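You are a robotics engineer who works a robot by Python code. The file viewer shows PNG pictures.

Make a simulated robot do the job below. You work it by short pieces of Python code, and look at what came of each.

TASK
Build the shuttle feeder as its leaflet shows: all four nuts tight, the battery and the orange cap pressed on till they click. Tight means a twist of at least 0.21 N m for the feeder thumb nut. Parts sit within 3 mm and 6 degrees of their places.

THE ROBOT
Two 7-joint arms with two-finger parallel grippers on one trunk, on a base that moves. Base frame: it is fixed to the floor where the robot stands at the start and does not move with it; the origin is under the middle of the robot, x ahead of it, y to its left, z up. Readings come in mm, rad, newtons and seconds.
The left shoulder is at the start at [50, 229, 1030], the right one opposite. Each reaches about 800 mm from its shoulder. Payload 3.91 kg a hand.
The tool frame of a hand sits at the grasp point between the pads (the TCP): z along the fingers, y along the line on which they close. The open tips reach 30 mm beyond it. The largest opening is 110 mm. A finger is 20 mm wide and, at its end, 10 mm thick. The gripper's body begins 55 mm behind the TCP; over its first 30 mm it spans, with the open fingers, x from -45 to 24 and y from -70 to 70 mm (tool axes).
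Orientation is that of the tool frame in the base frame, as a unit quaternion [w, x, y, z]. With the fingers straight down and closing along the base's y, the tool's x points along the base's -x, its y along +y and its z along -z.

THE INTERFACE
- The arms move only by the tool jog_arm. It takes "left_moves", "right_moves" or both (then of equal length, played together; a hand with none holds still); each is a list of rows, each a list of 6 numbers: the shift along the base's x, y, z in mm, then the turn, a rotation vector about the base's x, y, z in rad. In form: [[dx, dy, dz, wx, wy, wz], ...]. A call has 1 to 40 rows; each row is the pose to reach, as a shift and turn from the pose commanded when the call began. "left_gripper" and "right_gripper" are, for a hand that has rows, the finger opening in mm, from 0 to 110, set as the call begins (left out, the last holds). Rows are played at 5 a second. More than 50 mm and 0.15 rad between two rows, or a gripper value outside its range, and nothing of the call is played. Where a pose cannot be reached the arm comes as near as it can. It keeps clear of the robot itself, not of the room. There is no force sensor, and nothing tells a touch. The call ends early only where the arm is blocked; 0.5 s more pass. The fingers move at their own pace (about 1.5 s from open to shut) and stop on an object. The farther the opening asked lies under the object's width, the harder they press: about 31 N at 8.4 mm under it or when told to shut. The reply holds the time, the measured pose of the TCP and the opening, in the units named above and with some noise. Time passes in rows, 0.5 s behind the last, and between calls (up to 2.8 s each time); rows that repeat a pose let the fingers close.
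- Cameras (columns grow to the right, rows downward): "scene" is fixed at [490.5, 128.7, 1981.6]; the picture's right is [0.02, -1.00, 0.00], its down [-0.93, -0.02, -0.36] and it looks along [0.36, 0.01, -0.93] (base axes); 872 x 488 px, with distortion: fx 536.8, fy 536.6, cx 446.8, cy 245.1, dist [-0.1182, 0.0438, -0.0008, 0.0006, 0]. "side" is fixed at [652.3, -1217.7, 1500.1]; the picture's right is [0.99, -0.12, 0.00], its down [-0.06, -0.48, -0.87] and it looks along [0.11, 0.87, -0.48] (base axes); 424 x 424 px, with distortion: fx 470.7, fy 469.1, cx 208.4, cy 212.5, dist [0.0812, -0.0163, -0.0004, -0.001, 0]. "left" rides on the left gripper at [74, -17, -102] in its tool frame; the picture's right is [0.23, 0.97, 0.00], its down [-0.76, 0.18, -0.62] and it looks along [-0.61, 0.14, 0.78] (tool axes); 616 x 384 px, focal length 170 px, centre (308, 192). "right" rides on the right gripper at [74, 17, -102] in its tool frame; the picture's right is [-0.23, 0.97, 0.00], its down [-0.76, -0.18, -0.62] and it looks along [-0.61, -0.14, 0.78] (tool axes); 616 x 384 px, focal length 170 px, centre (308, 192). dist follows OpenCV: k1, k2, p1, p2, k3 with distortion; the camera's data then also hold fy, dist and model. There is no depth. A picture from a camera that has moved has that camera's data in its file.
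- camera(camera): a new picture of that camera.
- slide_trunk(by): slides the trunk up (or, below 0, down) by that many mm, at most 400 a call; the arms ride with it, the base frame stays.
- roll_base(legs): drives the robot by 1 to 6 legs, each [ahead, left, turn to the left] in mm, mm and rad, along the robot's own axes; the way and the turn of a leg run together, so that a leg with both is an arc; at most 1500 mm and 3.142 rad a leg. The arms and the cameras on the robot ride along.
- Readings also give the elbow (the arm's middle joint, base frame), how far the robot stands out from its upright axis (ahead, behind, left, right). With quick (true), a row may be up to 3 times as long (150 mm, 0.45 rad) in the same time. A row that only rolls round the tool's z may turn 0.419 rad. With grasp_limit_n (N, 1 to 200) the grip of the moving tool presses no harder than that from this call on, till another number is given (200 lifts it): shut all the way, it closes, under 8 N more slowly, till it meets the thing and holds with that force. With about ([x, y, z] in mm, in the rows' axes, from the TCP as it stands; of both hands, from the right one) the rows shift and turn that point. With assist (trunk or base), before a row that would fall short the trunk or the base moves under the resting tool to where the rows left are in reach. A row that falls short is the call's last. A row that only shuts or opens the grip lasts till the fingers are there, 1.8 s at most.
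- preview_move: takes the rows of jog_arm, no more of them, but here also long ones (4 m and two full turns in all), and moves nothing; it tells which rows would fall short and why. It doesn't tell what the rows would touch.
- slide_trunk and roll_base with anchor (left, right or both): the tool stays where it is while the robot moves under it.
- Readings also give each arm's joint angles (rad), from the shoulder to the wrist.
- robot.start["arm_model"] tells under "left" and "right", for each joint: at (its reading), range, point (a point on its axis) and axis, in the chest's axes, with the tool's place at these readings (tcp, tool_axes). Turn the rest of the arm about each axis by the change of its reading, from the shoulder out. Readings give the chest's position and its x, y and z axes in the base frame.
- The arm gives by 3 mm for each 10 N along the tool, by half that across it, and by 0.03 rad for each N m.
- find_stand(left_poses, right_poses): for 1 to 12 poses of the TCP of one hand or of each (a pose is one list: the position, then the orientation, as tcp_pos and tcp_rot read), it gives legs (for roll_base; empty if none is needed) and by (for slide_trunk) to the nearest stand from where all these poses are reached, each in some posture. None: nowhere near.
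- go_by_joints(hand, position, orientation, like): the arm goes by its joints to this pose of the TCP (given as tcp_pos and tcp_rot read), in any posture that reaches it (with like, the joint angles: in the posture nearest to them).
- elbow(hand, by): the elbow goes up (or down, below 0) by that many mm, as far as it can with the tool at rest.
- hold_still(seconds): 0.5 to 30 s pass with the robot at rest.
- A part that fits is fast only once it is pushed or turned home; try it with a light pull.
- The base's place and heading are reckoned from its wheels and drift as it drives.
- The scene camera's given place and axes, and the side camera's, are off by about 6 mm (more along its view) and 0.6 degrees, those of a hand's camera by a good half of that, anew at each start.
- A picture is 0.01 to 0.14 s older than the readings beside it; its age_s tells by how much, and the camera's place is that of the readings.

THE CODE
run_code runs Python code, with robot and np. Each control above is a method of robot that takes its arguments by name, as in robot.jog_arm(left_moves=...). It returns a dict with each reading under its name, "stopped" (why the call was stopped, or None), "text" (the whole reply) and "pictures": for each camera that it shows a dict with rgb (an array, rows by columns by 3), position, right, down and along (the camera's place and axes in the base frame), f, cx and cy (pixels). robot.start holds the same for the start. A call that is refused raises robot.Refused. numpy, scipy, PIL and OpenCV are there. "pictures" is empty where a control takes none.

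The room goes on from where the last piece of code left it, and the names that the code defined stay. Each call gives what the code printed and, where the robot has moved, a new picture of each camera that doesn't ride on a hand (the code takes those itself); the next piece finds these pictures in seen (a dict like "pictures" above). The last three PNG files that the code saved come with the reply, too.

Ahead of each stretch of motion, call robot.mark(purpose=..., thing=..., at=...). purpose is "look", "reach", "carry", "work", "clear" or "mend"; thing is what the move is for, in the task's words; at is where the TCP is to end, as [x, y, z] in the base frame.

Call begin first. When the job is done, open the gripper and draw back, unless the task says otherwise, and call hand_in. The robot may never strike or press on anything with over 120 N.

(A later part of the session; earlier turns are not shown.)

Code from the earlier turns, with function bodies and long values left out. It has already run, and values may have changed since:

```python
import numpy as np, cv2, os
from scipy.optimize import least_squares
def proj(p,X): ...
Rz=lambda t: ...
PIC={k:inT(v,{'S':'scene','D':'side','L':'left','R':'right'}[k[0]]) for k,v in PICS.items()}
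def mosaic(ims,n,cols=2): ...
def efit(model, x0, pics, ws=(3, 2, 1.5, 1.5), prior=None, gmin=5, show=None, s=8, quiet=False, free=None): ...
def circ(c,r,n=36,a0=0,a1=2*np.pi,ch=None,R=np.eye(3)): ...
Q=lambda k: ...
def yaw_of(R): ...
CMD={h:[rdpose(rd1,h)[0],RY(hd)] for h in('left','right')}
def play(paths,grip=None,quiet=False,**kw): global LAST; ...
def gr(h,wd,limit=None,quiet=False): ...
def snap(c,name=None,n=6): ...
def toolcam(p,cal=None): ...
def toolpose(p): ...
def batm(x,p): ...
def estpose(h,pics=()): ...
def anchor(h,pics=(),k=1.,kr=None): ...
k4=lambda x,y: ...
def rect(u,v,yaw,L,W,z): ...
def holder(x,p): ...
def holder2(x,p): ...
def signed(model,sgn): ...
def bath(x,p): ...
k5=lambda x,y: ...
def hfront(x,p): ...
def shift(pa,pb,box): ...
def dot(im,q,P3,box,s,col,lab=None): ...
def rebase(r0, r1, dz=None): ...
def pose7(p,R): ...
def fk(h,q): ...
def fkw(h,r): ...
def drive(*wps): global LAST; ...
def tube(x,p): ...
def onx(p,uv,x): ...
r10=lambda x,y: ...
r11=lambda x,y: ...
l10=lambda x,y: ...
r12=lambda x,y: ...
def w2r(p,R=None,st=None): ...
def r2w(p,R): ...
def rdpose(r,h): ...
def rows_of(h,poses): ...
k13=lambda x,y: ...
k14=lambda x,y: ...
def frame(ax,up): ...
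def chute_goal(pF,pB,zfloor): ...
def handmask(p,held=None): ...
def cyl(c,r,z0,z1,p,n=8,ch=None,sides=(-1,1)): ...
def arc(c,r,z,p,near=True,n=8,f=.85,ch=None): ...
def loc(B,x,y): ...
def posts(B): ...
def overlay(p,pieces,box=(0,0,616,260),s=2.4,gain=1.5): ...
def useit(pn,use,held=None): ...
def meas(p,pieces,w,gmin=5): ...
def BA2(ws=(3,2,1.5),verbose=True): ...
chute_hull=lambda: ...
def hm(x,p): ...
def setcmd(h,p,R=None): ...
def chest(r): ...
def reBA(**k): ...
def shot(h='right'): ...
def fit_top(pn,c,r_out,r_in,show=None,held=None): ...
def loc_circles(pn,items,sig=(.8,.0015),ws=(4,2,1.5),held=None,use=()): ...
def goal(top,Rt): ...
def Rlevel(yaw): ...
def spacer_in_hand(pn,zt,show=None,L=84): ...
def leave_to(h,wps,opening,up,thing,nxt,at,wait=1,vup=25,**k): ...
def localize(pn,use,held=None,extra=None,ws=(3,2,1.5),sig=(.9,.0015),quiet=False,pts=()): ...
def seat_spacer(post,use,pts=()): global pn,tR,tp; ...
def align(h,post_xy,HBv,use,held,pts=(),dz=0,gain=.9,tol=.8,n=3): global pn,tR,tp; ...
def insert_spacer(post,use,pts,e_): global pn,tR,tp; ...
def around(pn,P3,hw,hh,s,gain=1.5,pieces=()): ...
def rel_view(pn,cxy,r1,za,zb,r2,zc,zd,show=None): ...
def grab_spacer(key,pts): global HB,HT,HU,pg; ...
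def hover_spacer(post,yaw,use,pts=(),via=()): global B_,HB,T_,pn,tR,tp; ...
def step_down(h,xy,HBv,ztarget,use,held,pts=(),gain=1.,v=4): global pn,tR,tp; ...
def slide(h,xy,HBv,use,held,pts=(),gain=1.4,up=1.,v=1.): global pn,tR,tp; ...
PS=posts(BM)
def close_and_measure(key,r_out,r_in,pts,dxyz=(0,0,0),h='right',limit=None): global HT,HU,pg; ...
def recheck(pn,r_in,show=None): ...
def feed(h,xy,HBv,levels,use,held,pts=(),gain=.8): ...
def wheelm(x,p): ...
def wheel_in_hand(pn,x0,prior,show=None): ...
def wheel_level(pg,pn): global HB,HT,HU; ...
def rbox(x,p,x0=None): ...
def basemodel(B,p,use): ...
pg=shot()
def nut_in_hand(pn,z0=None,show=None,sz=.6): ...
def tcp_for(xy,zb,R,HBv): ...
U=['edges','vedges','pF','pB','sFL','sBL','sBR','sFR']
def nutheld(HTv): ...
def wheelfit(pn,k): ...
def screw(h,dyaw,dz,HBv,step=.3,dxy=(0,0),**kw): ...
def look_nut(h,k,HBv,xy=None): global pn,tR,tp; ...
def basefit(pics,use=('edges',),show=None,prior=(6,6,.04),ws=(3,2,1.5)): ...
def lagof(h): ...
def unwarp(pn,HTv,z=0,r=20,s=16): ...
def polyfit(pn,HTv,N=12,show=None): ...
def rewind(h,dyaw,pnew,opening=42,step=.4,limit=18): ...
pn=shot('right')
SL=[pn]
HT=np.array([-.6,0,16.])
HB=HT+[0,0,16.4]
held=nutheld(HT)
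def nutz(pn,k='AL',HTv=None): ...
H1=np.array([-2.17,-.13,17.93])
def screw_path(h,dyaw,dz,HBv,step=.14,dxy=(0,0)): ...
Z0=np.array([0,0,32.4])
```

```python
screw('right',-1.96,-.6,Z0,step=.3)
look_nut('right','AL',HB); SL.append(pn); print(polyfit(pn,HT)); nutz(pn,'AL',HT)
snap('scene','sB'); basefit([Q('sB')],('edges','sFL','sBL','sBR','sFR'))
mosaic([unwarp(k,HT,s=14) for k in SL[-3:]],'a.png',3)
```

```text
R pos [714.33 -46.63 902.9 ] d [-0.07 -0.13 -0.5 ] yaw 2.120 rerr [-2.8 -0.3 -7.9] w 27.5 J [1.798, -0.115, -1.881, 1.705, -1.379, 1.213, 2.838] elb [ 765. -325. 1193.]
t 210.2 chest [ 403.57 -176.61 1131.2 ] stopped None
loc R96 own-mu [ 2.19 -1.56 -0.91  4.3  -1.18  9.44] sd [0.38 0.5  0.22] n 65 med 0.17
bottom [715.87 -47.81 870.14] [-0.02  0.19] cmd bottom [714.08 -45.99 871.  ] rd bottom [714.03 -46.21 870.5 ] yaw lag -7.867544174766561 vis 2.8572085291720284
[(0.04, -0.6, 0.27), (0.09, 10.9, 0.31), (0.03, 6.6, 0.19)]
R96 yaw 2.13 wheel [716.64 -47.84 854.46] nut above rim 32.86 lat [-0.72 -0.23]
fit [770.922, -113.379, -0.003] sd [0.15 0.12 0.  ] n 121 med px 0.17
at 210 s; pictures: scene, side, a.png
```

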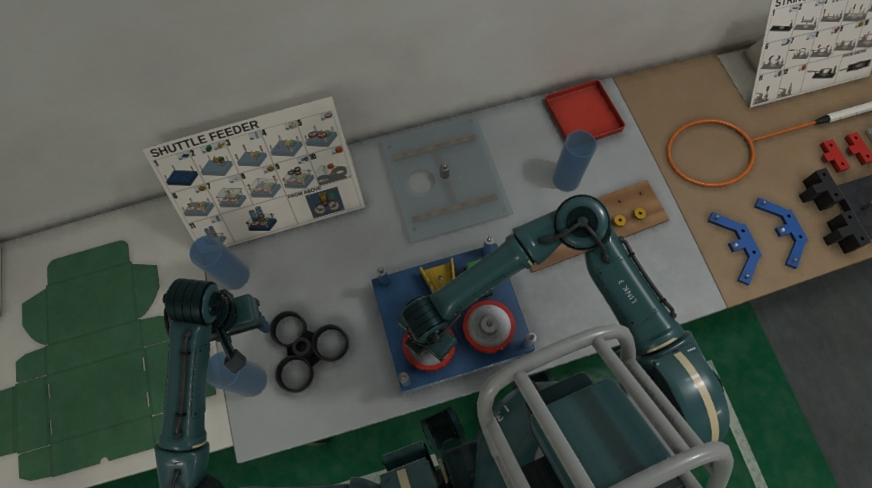

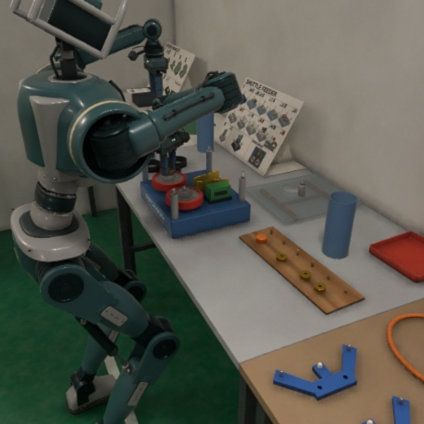

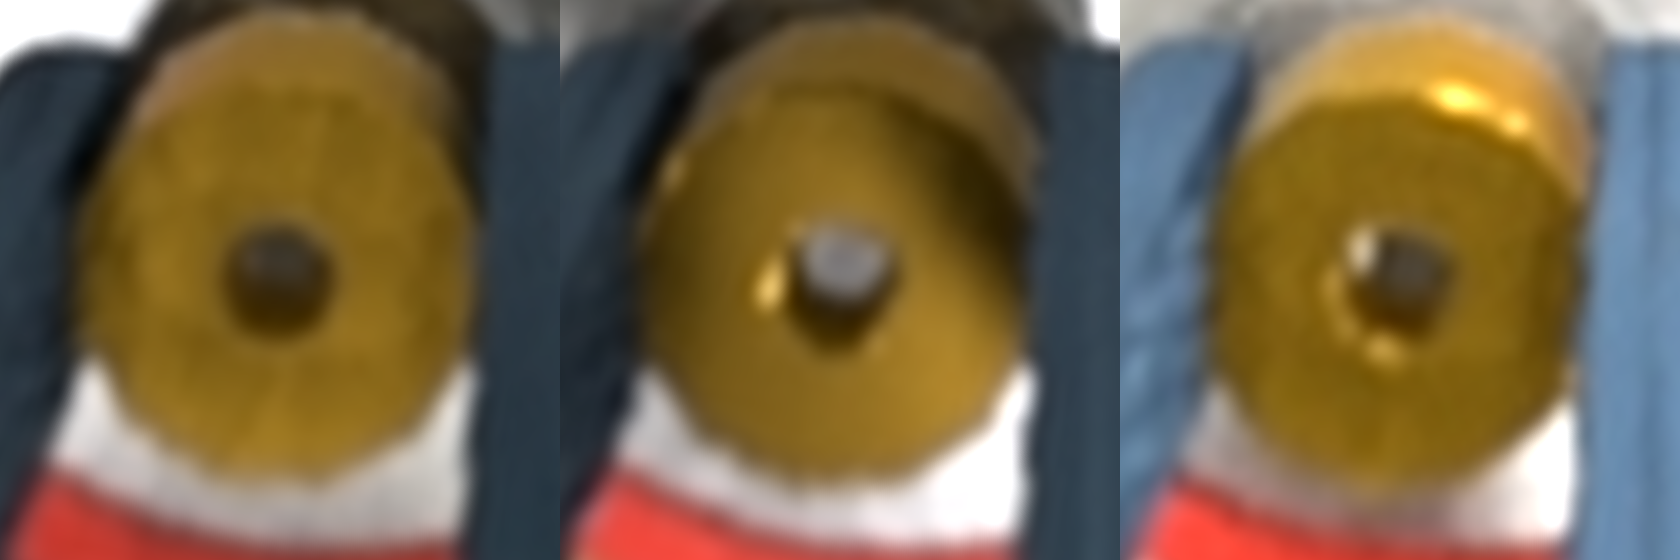

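```python
def phase(pn,HTv,ch=(1,0,-1),verbose=False):
    tq=toolcam(PIC[pn]); tq.pop('mask',None); rows=[]; ds=[]; arcs=[(np.pi-.95,np.pi+.95,0),(-.85,.85,10.5)]
    res=[]
    for j,(a0,a1,z) in enumerate(arcs):
        n=80; P3,T3,_=circ(HTv+[0,0,z],14.6,n,a0,a1); t=a0+(a1-a0)*(np.arange(n)+.5)/n
        uv=proj(tq,P3); nr=proj(tq,P3+np.c_[np.cos(t),np.sin(t),0*t])-uv; sc=np.linalg.norm(nr,axis=1); nr/=sc[:,None]
        f=PIC[pn]['f32']; g=((f[...,0]-f[...,2])/(f.sum(2)+20)).astype(np.float32)
        o=np.linspace(-3.5,3.5,57); X=uv[:,None,:]+nr[:,None,:]*(o[None,:,None]*sc[:,None,None]); v=cv2.remap(g,X[...,0].astype(np.float32),X[...,1].astype(np.float32),cv2.INTER_CUBIC)
        gd=np.clip(-np.diff(v,axis=1),0,None)**2; d=(gd*(o[1:]+o[:-1])/2).sum(1)/gd.sum(1)
        A=np.c_[np.ones(n),np.cos(t),np.sin(t),np.sin(2*t),np.cos(12*t),np.sin(12*t)]; s=least_squares(lambda x:A@x-d,np.zeros(6),loss='soft_l1',f_scale=.05); x=s.x
        res.append((round(float(np.hypot(x[4],x[5])),2),round(float(np.degrees(np.arctan2(x[5],x[4])/12)),1),round(float(np.std(s.fun)),2)))
    return res
for k in [pg,'R84','R86','R88','R89','R90','R91']: print(k,phase(k,H1))
for k in ['R92','R93','R94','R95','R96']: print(k,phase(k,HT))
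p0,R0_=CMD['right']
play({'right':[(p0,R0_),(p0,Rz(-.05)@R0_),(p0,Rz(-.11)@R0_)]},{'right':0},grasp_limit_n=200)
look_nut('right','AL',HB); SL.append(pn); print(phase(pn,HT)); nutz(pn,'AL',HT)
snap('scene','sB'); basefit([Q('sB')],('edges','sFL','sBL','sBR','sFR'))
mosaic([unwarp(k,HT,s=14) for k in SL[-2:]],'a.png',2)
```

```text
R81 [(0.26, -6.0, 0.41), (0.11, -9.8, 0.19)]
R84 [(0.09, 12.9, 0.55), (0.13, -5.7, 0.1)]
R86 [(0.06, -5.3, 0.06), (0.08, -4.0, 0.17)]
R88 [(0.1, -6.5, 0.08), (0.25, -8.4, 0.14)]
R89 [(0.08, -8.2, 0.08), (0.17, -8.1, 0.09)]
R90 [(0.11, -7.6, 0.08), (0.17, -9.9, 0.18)]
R91 [(0.07, -6.4, 0.08), (0.18, -7.1, 0.07)]
R92 [(0.17, 14.4, 0.04), (0.07, -6.4, 0.05)]
R93 [(0.13, -13.3, 0.07), (0.11, 13.9, 0.08)]
R94 [(0.12, -13.2, 0.07), (0.15, 14.3, 0.17)]
R95 [(0.15, 12.0, 0.06), (0.09, 9.0, 0.16)]
R96 [(0.08, 7.3, 0.14), (0.14, 6.8, 0.09)]
R pos [714.84 -47.32 902.8 ] d [ 0.44 -0.82 -0.6 ] yaw 2.017 rerr [ 1.5 -1.3 -1.1] w 27.0 J [1.803, -0.117, -1.887, 1.705, -1.374, 1.206, 2.939] elb [ 763. -324. 1194.]
t 211.0 chest [ 403.51 -176.48 1131.2 ] stopped None
loc R97 own-mu [ 1.73 -2.05 -1.01  1.71 -1.68 12.63] sd [0.4  0.45 0.19] n 77 med 0.2
bottom [715.82 -48.05 870.24] [-0.06 -0.04] cmd bottom [714.14 -45.96 871.  ] rd bottom [714.63 -46.73 870.4 ] yaw lag -1.142627887556424 vis 12.16349842539877
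[(0.09, 9.2, 0.1), (0.16, 6.5, 0.14)]
R97 yaw 2.03 wheel [716.61 -48.06 854.45] nut above rim 32.82 lat [-0.75 -0.16]
fit [770.92, -113.34, -0.004] sd [0.15 0.13 0.  ] n 123 med px 0.2
at 211 s; pictures: scene, side, a.png
```

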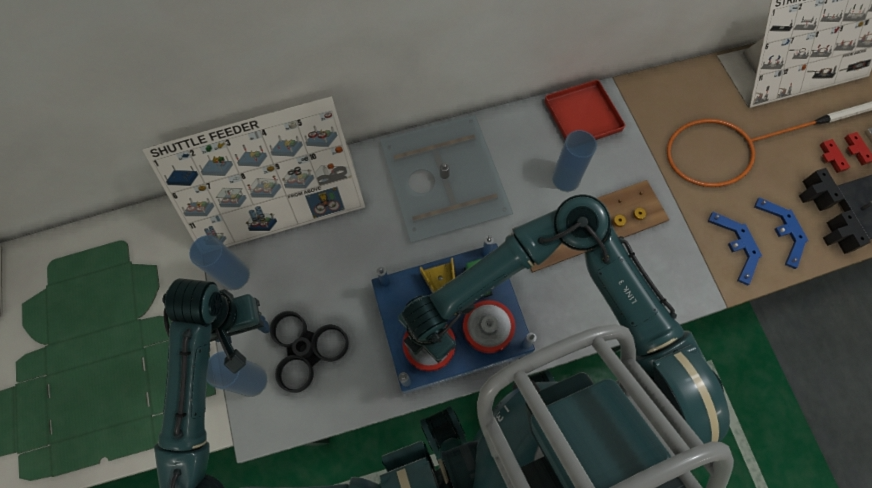

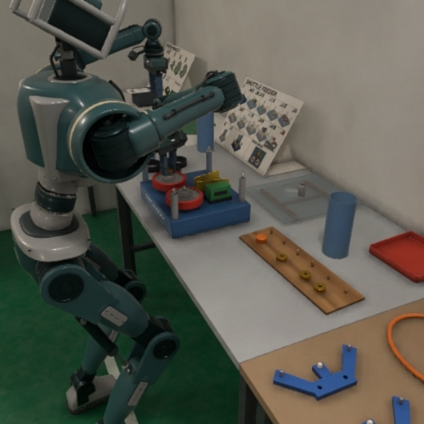

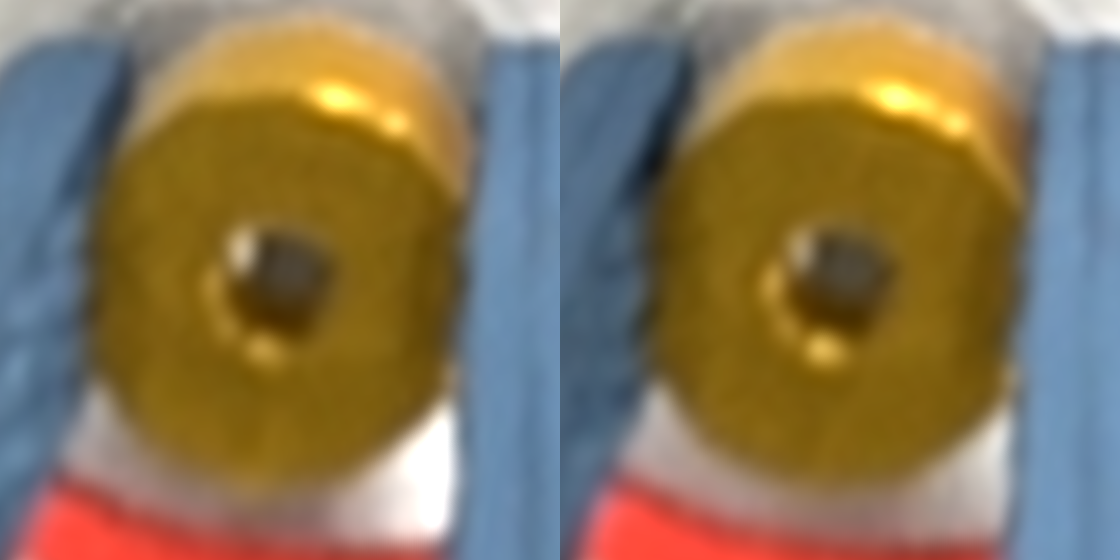

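```python
rewind('right',5.75,[714.4,-46.5,904.8])
gr('right',0,22)
pn=shot('right'); SL=[pn]; localize(pn,U,held,ws=(3,2,1.2)); print(phase(pn,HT)); nutz(pn,'AL',HT)
def screw_path(h,dyaw,dz,HBv,step=.14,dxy=(0,0)):
    p0,R0_=CMD[h]; c=p0+R0_@HBv; n=max(1,int(np.ceil(abs(dyaw)/step-.6))); st=np.r_[np.ones(n),.6,.2,.05]; fs=np.cumsum(st)/st.sum(); o=[]
    for f in fs:
        R=Rz(dyaw*f)@R0_; o.append((c+np.r_[np.array(dxy)*f,dz*f]-R@HBv,R))
    return o
screw('right',-2.35,-1.,Z0,step=.34)
look_nut('right','AL',HB); SL.append(pn); print(phase(pn,HT)); nutz(pn,'AL',HT)
snap('scene','sB'); basefit([Q('sB')],('edges','sFL','sBL','sBR','sFR'))
mosaic([unwarp(k,HT,s=14) for k in SL[-2:]],'a.png',2)
```

```text
R pos [715.98 -46.74 903.2 ] d [ 1.58 -0.24 -1.6 ] yaw 1.484 rerr [-0.5  4.4 -0.5] w 41.9 J [1.621, -0.073, -1.742, 1.7, -1.539, 1.391, -2.794] elb [ 773. -337. 1145.]
t 215.0 chest [ 403.92 -176.51 1134.3 ] stopped None
R pos [714.53 -47.32 901.9 ] d [ 0.13 -0.82 -2.9 ] yaw 1.484 rerr [-1.6  6.1 -0.5] w 28.9 J [1.621, -0.073, -1.742, 1.702, -1.538, 1.391, -2.794] elb [ 773. -337. 1145.]
t 216.0 chest [ 403.63 -176.42 1134.3 ] stopped None
loc R98 own-mu [ 0.   -2.24 -0.47  0.34 -4.07  1.19] sd [0.45 0.35 0.29] n 70 med 0.21
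[(0.17, 7.3, 0.09), (0.08, 7.3, 0.05)]
R98 yaw 1.49 wheel [716.11 -48.22 854.49] nut above rim 31.82 lat [-0.59  0.2 ]
R pos [714.4  -47.39 901.4 ] d [ 0.   -0.89 -2.4 ] yaw -0.866 rerr [ 3.3 -2.2 -0.6] w 28.9 J [1.679, -0.08, -1.78, 1.71, -1.494, 1.339, -0.44] elb [ 772. -335. 1158.]
t 218.3 chest [ 403.25 -175.66 1129.3 ] stopped None
loc R99 own-mu [-0.52 -1.64  0.67  7.55  0.14  9.48] sd [0.28 0.27 0.39] n 77 med 0.25
bottom [715.83 -47.72 869.24] [-0.06  0.28] cmd bottom [714.79 -46.96 871.4 ] rd bottom [714.86 -47.74 869.  ] yaw lag -0.6070782286978017 vis 11.107423781878177
[(0.14, 9.3, 0.06), (0.15, 5.4, 0.3)]
R99 yaw -0.85 wheel [716.06 -47.7  854.9 ] nut above rim 32.11 lat [-0.23 -0.12]
fit [770.983, -113.333, -0.003] sd [0.16 0.13 0.  ] n 121 med px 0.19
at 218 s; pictures: scene, side, a.png
```

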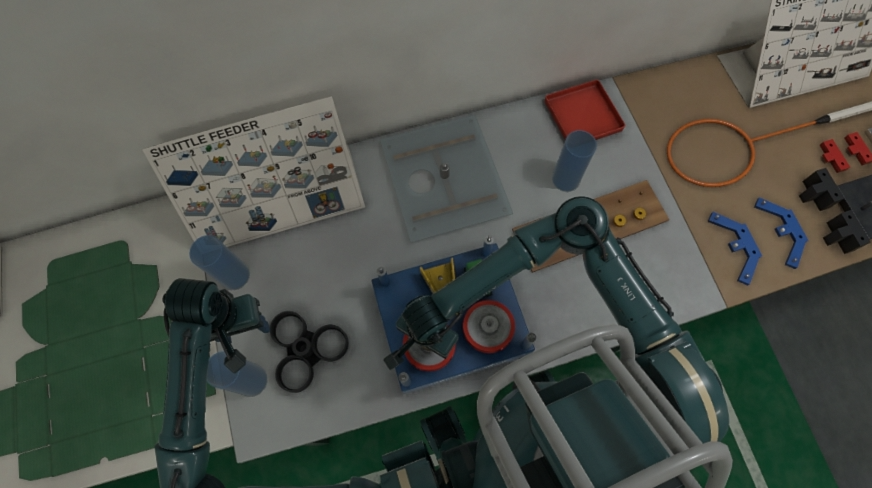

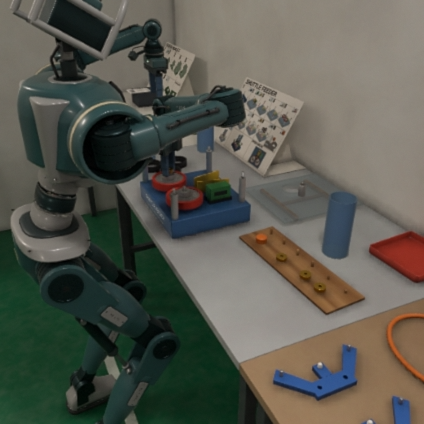

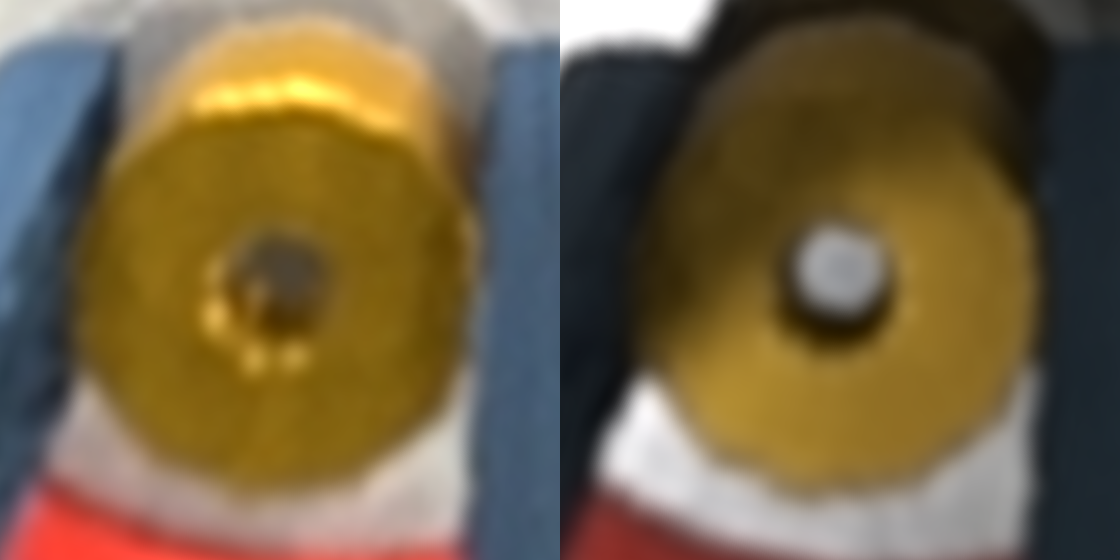

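```python
screw('right',-1.83,-.6,Z0,step=.3)
look_nut('right','AL',HB); SL.append(pn); print(phase(pn,HT)); nutz(pn,'AL',HT)
snap('scene','sB'); basefit([Q('sB')],('edges','sFL','sBL','sBR','sFR'))
mosaic([unwarp(k,HT,s=14) for k in SL[-2:]],'a.png',2)
```

```text
R pos [715.48 -47.63 902.4 ] d [ 1.08 -1.13 -0.8 ] yaw -2.689 rerr [-2.  -0.1  5.9] w 28.9 J [1.726, -0.096, -1.826, 1.705, -1.449, 1.286, 1.377] elb [ 769. -332. 1173.]
t 220.2 chest [ 404.77 -176.15 1131.6 ] stopped None
loc R100 own-mu [-0.9   1.27 -0.55  0.67  0.71 20.25] sd [0.37 0.36 0.26] n 50 med 0.17
bottom [714.35 -47.59 869.25] [-1.54  0.41] cmd bottom [713.86 -46.76 870.8 ] rd bottom [714.94 -47.96 870.  ] yaw lag 5.860959125680813 vis 27.694218490098923
[(0.21, 7.3, 0.05), (0.19, -2.4, 0.24)]
R100 yaw -2.67 wheel [714.12 -48.02 854.2 ] nut above rim 31.70 lat [-0.05  0.22]
fit [770.981, -113.395, -0.003] sd [0.16 0.13 0.  ] n 121 med px 0.2
at 220 s; pictures: scene, side, a.png
```

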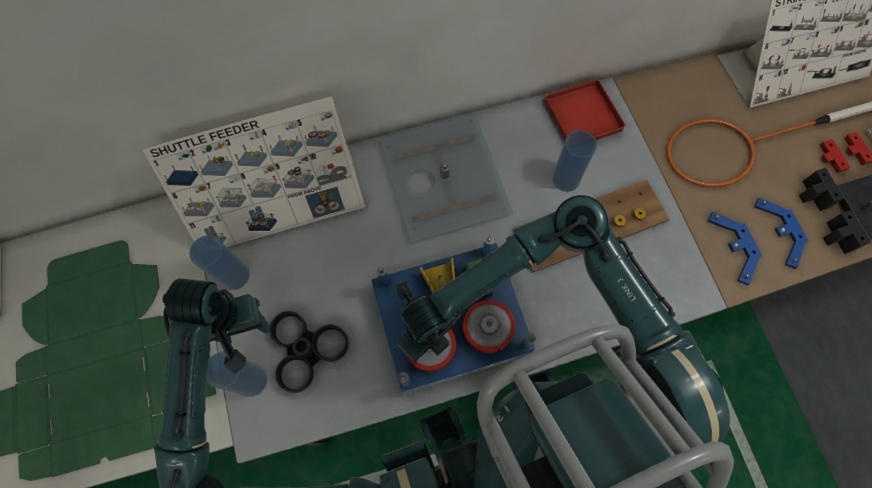

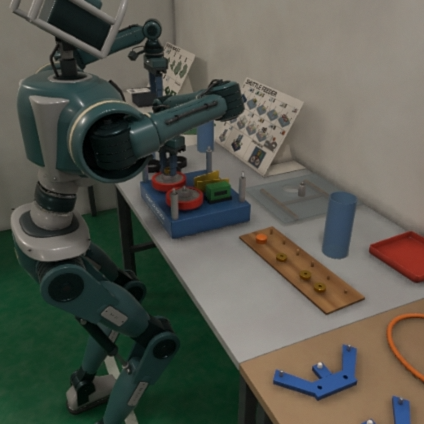

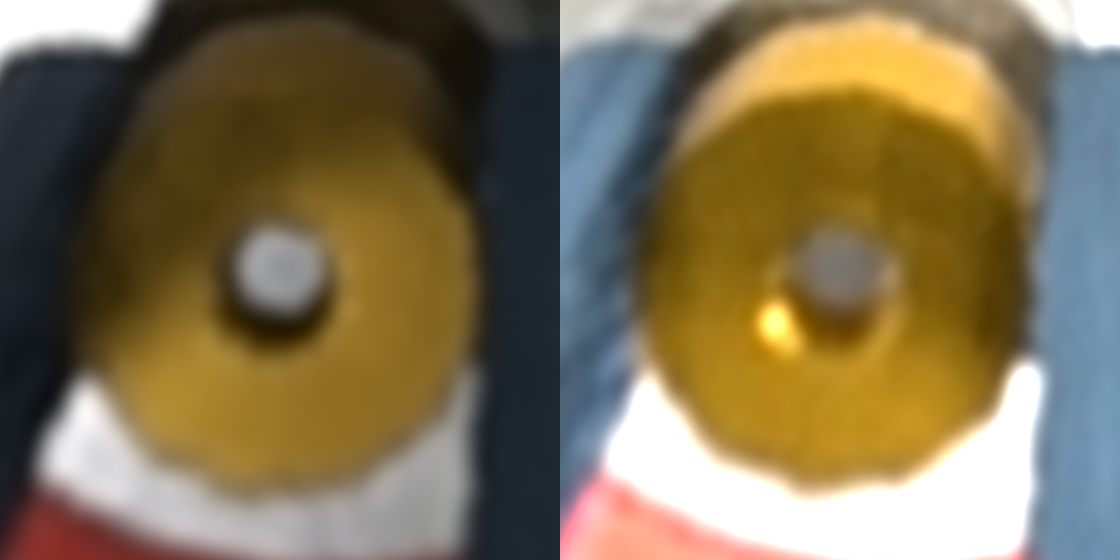

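```python
screw('right',-1.35,-.4,Z0,step=.25)
look_nut('right','AL',HB); SL.append(pn); print(phase(pn,HT)); nutz(pn,'AL',HT)
snap('scene','sB'); basefit([Q('sB')],('edges','sFL','sBL','sBR','sFR'))
mosaic([unwarp(k,HT,s=14) for k in SL[-2:]],'a.png',2)
```

```text
R pos [715.67 -47.69 902.4 ] d [ 1.27 -1.19 -0.4 ] yaw 2.237 rerr [-1.   5.6 -1.5] w 28.9 J [1.798, -0.113, -1.88, 1.703, -1.372, 1.215, 2.716] elb [ 764. -328. 1191.]
t 222.2 chest [ 404.02 -177.49 1129.1 ] stopped None
loc R101 own-mu [ 0.95 -1.52  0.15  3.39 -0.73 -0.08] sd [0.31 0.43 0.21] n 64 med 0.15
bottom [716.06 -48.31 869.45] [ 0.18 -0.31] cmd bottom [714.03 -46.03 870.4 ] rd bottom [715.12 -47.25 870.  ] yaw lag -1.479084532260859 vis -0.6339655972104112
[(0.15, 4.4, 0.1), (0.13, 3.3, 0.07)]
R101 yaw 2.24 wheel [715.61 -48.01 854.28] nut above rim 31.33 lat [0.28 0.13]
fit [770.986, -113.373, -0.003] sd [0.15 0.12 0.  ] n 124 med px 0.18
at 222 s; pictures: scene, side, a.png
```

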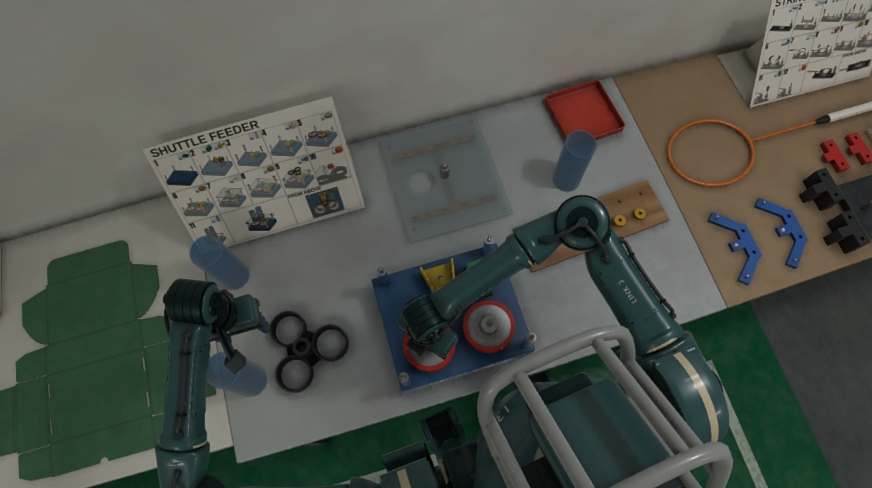

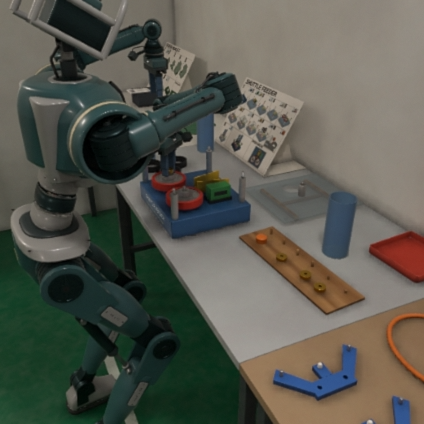

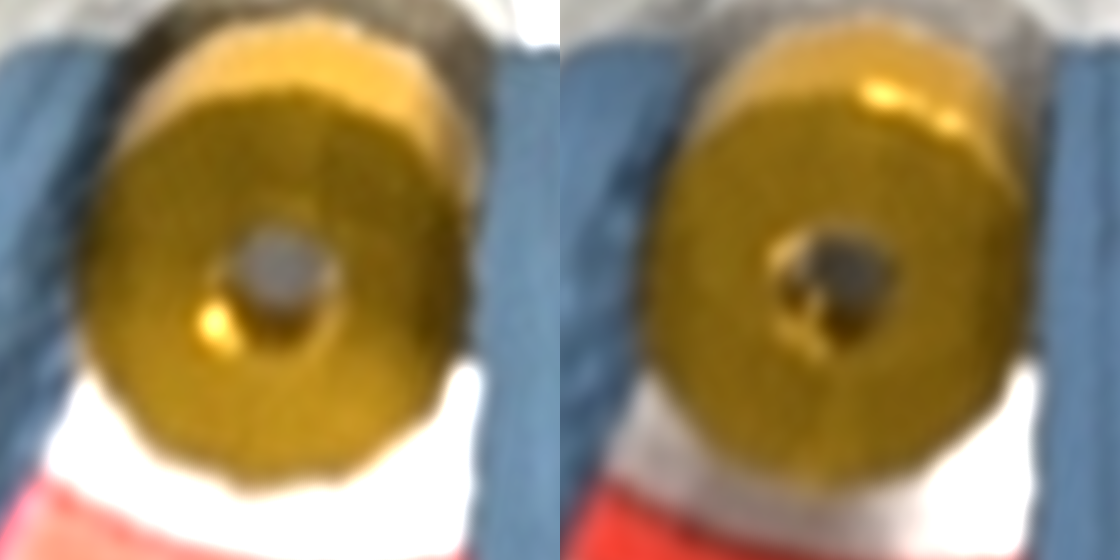

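```python
rewind('right',5.5,[714.4,-46.5,904.])
gr('right',0,22)
pn=shot('right'); SL=[pn]; localize(pn,U,held,ws=(3,2,1.2)); print(phase(pn,HT)); nutz(pn,'AL',HT)
screw('right',-2.35,-1.,Z0,step=.3)
look_nut('right','AL',HB); SL.append(pn); print(phase(pn,HT)); nutz(pn,'AL',HT)
snap('scene','sB'); basefit([Q('sB')],('edges','sFL','sBL','sBR','sFR'))
mosaic([unwarp(k,HT,s=14) for k in SL[-2:]],'a.png',2)
```

```text
R pos [714.9  -46.18 901.9 ] d [ 0.5   0.32 -2.1 ] yaw 1.459 rerr [4.  4.9 3.9] w 41.9 J [1.621, -0.077, -1.745, 1.7, -1.539, 1.384, -2.763] elb [ 774. -339. 1149.]
t 226.3 chest [ 403.85 -176.07 1133.6 ] stopped None
R pos [715.25 -46.72 901.9 ] d [ 0.85 -0.22 -2.1 ] yaw 1.456 rerr [4.  4.9 1.1] w 29.0 J [1.621, -0.075, -1.745, 1.702, -1.539, 1.384, -2.763] elb [ 774. -336. 1146.]
t 227.5 chest [ 403.92 -176.19 1133.6 ] stopped None
loc R102 own-mu [-0.21 -1.35 -1.36  0.22 -4.07  0.7 ] sd [0.46 0.34 0.32] n 68 med 0.18
[(0.09, -5.2, 0.09), (0.16, -6.4, 0.13)]
R102 yaw 1.46 wheel [714.94 -48.09 853.84] nut above rim 31.44 lat [ 0.44 -0.17]
R pos [715.54 -46.81 902.9 ] d [ 1.14 -0.31 -0.1 ] yaw -0.893 rerr [-2.3 -3.3  2.2] w 29.0 J [1.67, -0.084, -1.778, 1.707, -1.503, 1.346, -0.41] elb [ 775. -336. 1158.]
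t 229.9 chest [ 404.2  -176.29 1132.  ] stopped None
loc R103 own-mu [-0.68 -1.76 -0.78  5.27  0.95 11.42] sd [0.39 0.33 0.41] n 77 med 0.22
bottom [716.31 -48.12 869.36] [ 0.43 -0.12] cmd bottom [714.78 -46.97 870.6 ] rd bottom [716.02 -47.35 870.5 ] yaw lag 2.1825416063224115 vis 14.331034300184266
[(0.13, -7.2, 0.05), (0.13, -12.0, 0.23)]
R103 yaw -0.88 wheel [715.53 -47.02 855.01] nut above rim 30.83 lat [-0.14 -0.07]
fit [770.968, -113.378, -0.003] sd [0.16 0.12 0.  ] n 123 med px 0.19
at 230 s; pictures: scene, side, a.png
```

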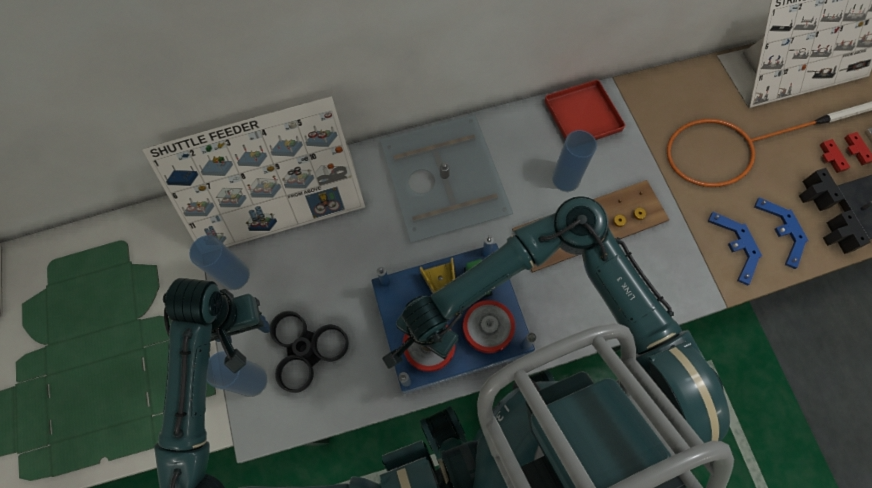

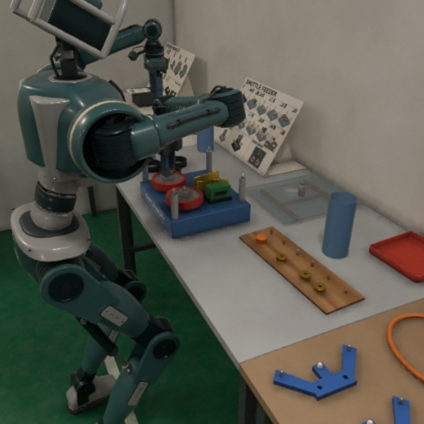

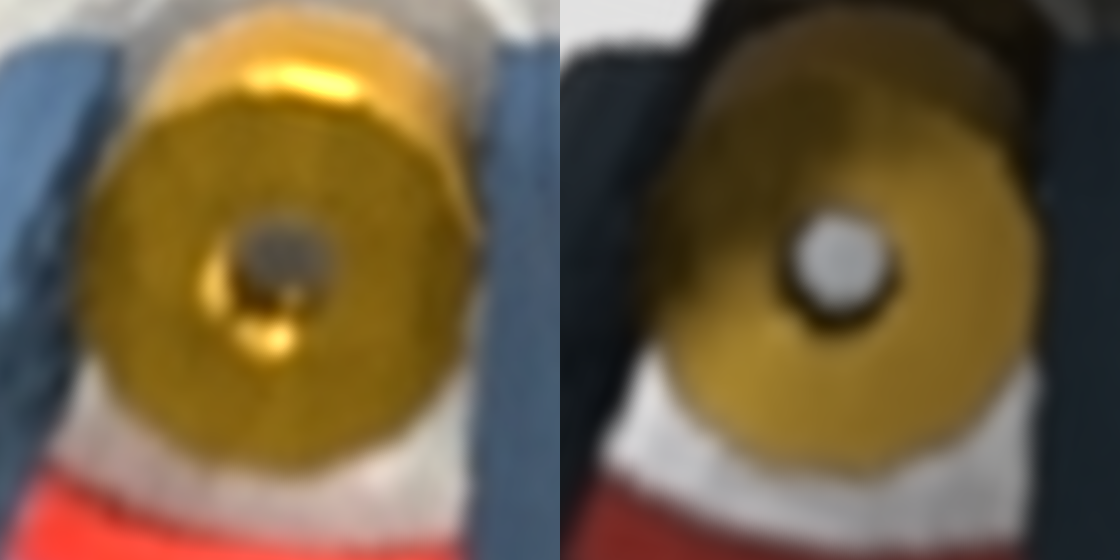

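```python
screw('right',-1.31,-.3,Z0,step=.25)
look_nut('right','AL',HB); SL.append(pn); print(phase(pn,HT)); nutz(pn,'AL',HT)
snap('scene','sB'); basefit([Q('sB')],('edges','sFL','sBL','sBR','sFR'))
mosaic([unwarp(k,HT,s=14) for k in ['R88','R99','R103','R89','R95',pn]],'a.png',3)
```

```text
R pos [715.03 -46.75 902.9 ] d [ 0.63 -0.25  0.2 ] yaw -2.209 rerr [-3.7  5.1 -4.1] w 28.9 J [1.703, -0.093, -1.812, 1.702, -1.464, 1.307, 0.897] elb [ 770. -329. 1166.]
t 231.8 chest [ 403.25 -175.98 1132.5 ] stopped None
loc R104 own-mu [-0.14 -0.95 -1.17  9.89 -3.79  7.84] sd [0.48 0.38 0.29] n 68 med 0.21
bottom [715.03 -48.36 868.17] [-0.85 -0.36] cmd bottom [714.04 -46.98 870.3 ] rd bottom [714.51 -47.35 870.5 ] yaw lag -4.088852908302243 vis 4.641892205103149
[(0.11, -6.9, 0.09), (0.2, -10.7, 0.21)]
R104 yaw -2.20 wheel [715.88 -47.57 853.59] nut above rim 31.06 lat [ 0.05 -0.06]
fit [770.981, -113.37, -0.003] sd [0.16 0.11 0.  ] n 122 med px 0.18
at 232 s; pictures: scene, side, a.png
```

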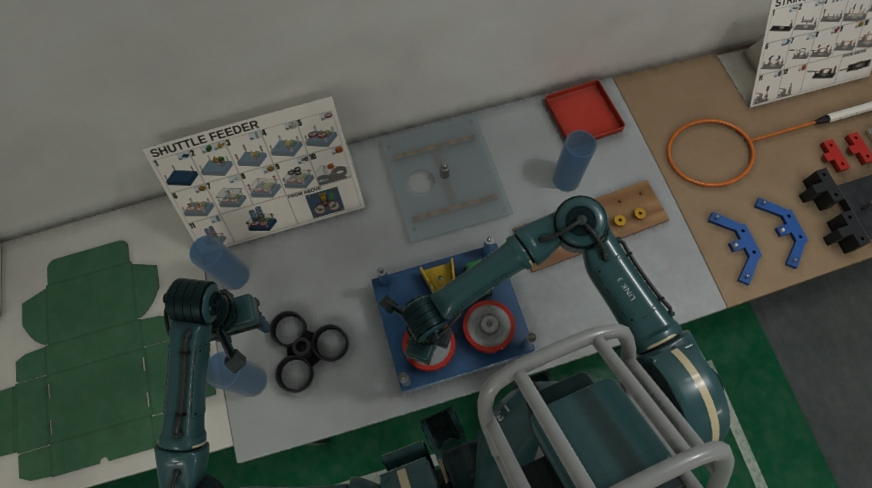

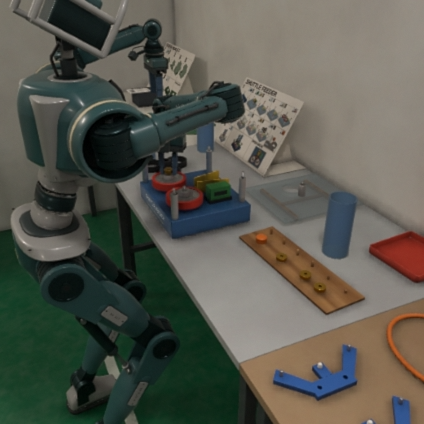

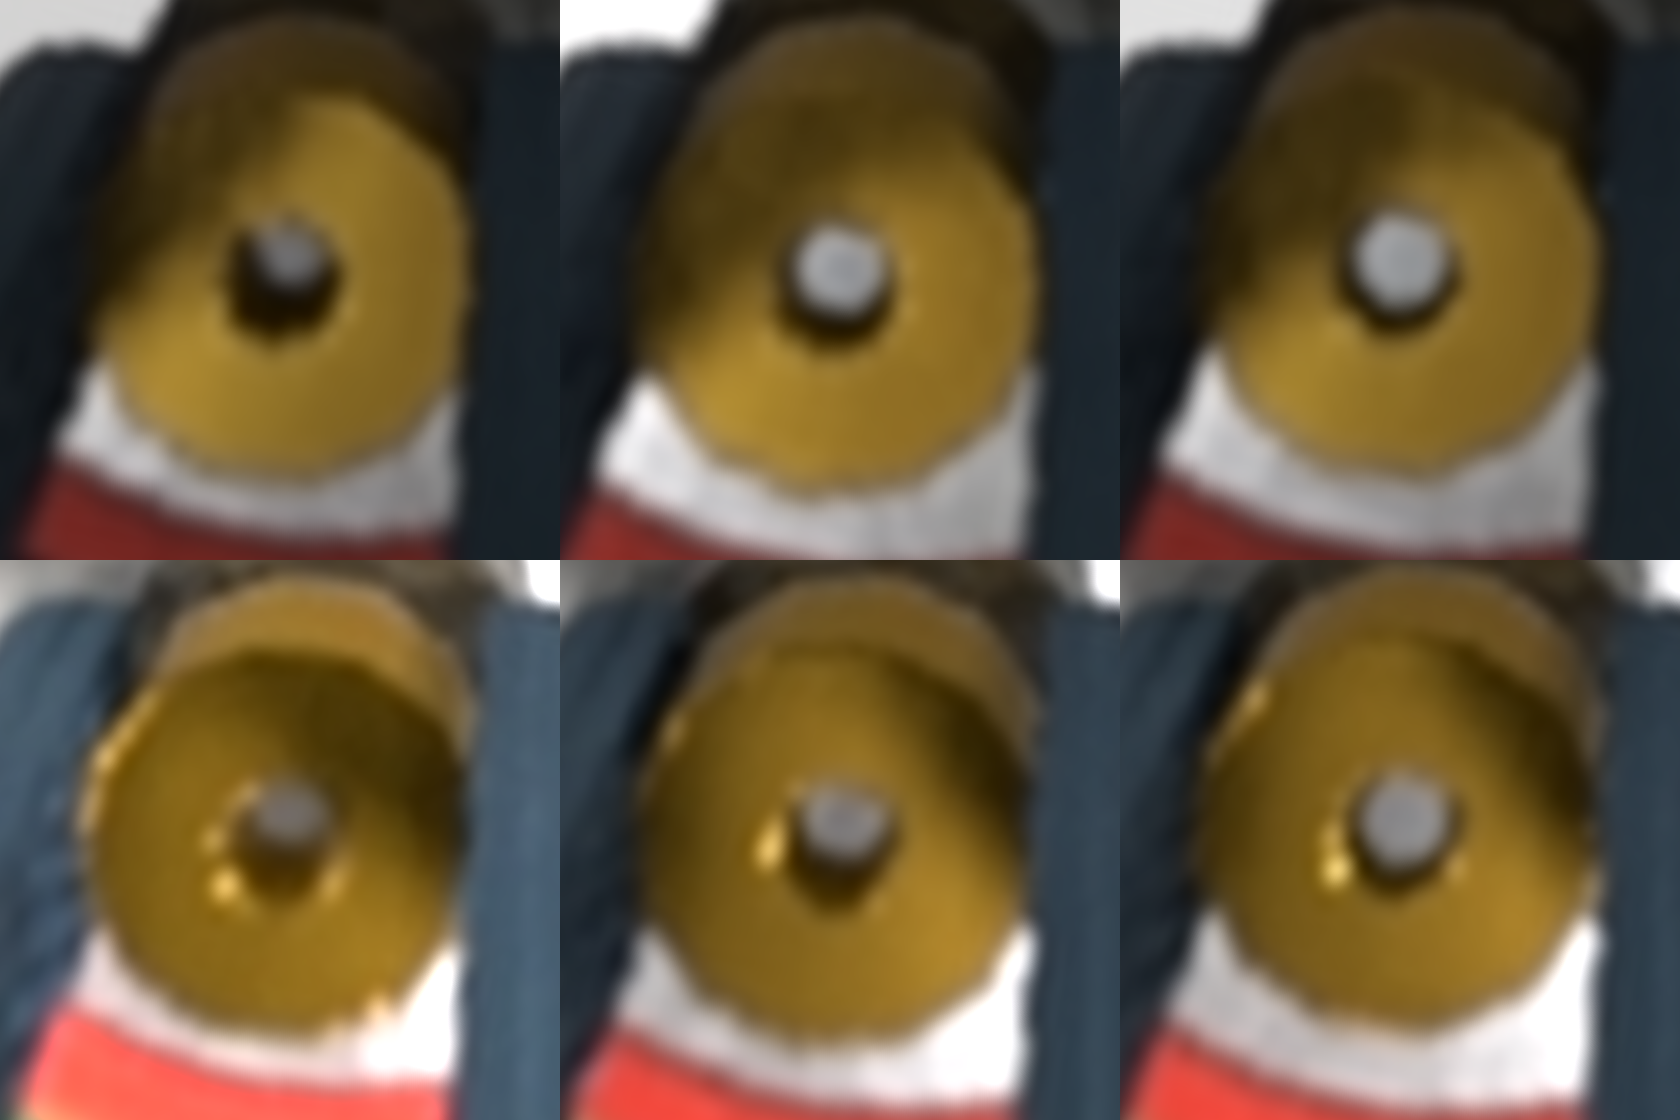

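```python
screw('right',-1.83,-.4,Z0,step=.28)
look_nut('right','AL',HB); SL.append(pn); print(phase(pn,HT)); nutz(pn,'AL',HT)
snap('scene','sB'); basefit([Q('sB')],('edges','sFL','sBL','sBR','sFR'))
mosaic([unwarp(k,HT,s=14) for k in ['R101',pn]],'a.png',2)
```

```text
R pos [715.28 -46.94 902.5 ] d [ 0.88 -0.44  0.2 ] yaw 2.249 rerr [1.1 1.6 1.2] w 28.9 J [1.78, -0.112, -1.873, 1.703, -1.395, 1.223, 2.71] elb [ 768. -324. 1190.]
t 233.8 chest [ 404.26 -175.46 1131.5 ] stopped None
loc R105 own-mu [ 1.44 -1.22 -1.06  3.23 -1.88  3.94] sd [0.44 0.5  0.23] n 61 med 0.18
bottom [715.76 -47.41 869.23] [-0.13  0.6 ] cmd bottom [714.02 -46.03 869.9 ] rd bottom [714.85 -46.43 870.1 ] yaw lag 1.159920739403022 vis 5.375401919691747
[(0.1, -10.7, 0.09), (0.16, -10.7, 0.08)]
R105 yaw 2.25 wheel [716.42 -48.1  854.28] nut above rim 31.08 lat [0.18 0.08]
fit [770.954, -113.402, -0.003] sd [0.15 0.12 0.  ] n 124 med px 0.18
at 234 s; pictures: scene, side, a.png
```

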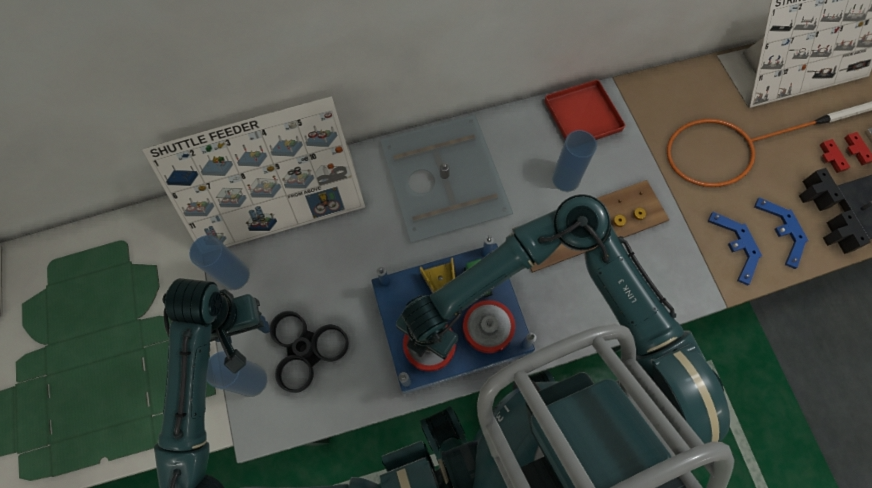

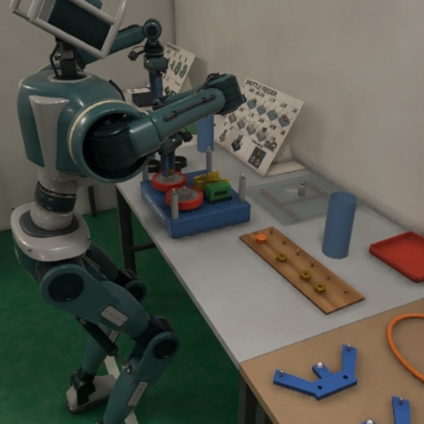

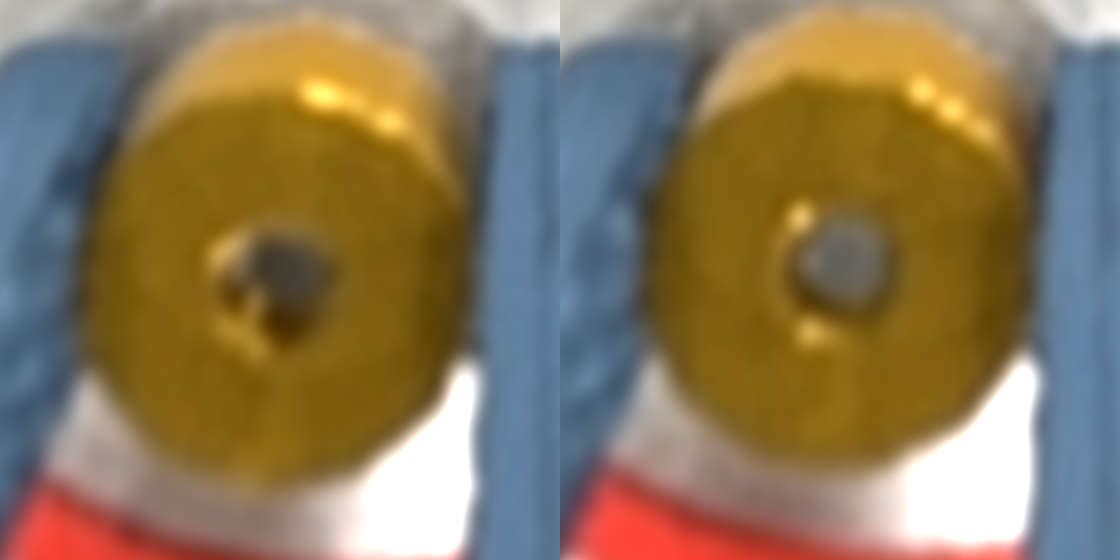

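```python
rewind('right',5.5,[714.4,-46.5,902.8])
gr('right',0,22)
pn=shot('right'); SL=[pn]; localize(pn,U,held,ws=(3,2,1.2)); print(phase(pn,HT)); nutz(pn,'AL',HT)
screw('right',-3.67,-1.,Z0,step=.34)
look_nut('right','AL',HB); SL.append(pn); print(phase(pn,HT)); nutz(pn,'AL',HT)
snap('scene','sB'); basefit([Q('sB')],('edges','sFL','sBL','sBR','sFR'))
mosaic([unwarp(k,HT,s=14) for k in SL[-2:]+['R104']],'a.png',3)
```

```text
R pos [716.1  -46.05 901.  ] d [ 1.7   0.45 -1.8 ] yaw 1.466 rerr [0.1 7.2 1. ] w 41.7 J [1.621, -0.075, -1.747, 1.696, -1.536, 1.384, -2.777] elb [ 772. -337. 1146.]
t 238.2 chest [ 404.5  -177.33 1133.8 ] stopped None
R pos [716.23 -46.62 903.4 ] d [ 1.83 -0.12  0.6 ] yaw 1.464 rerr [-2.3 -3.9 -0.5] w 30.0 J [1.627, -0.077, -1.749, 1.703, -1.541, 1.386, -2.766] elb [ 774. -339. 1148.]
t 243.4 chest [ 404.31 -177.58 1133.8 ] stopped None
loc R106 own-mu [-0.28 -1.92 -1.35  0.58 -2.89  0.67] sd [0.46 0.35 0.31] n 70 med 0.2
[(0.14, -3.0, 0.07), (0.13, 2.0, 0.04)]
R106 yaw 1.46 wheel [715.66 -48.04 853.96] nut above rim 29.96 lat [ 0.08 -0.03]
R pos [715.37 -45.07 901.7 ] d [ 0.97  1.43 -0.1 ] yaw -2.205 rerr [12.  -4.6  0.3] w 30.0 J [1.703, -0.089, -1.799, 1.707, -1.477, 1.306, 0.899] elb [ 771. -332. 1164.]
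t 247.4 chest [ 404.1  -175.62 1130.9 ] stopped None
loc R107 own-mu [ -1.37  -0.74  -0.95   6.85 -10.88   3.85] sd [0.46 0.31 0.26] n 79 med 0.2
bottom [715.98 -44.69 868.35] [0.1  3.32] cmd bottom [714.04 -46.98 869.4 ] rd bottom [715.16 -45.17 869.3 ] yaw lag 0.323785913458921 vis 4.366776710753607
[(0.07, 3.8, 0.08), (0.45, -13.2, 0.44)]
R107 yaw -2.20 wheel [715.71 -47.74 853.68] nut above rim 30.10 lat [-0.31  0.37]
fit [770.937, -113.383, -0.003] sd [0.16 0.12 0.  ] n 122 med px 0.18
at 249 s; pictures: scene, side, a.png
```

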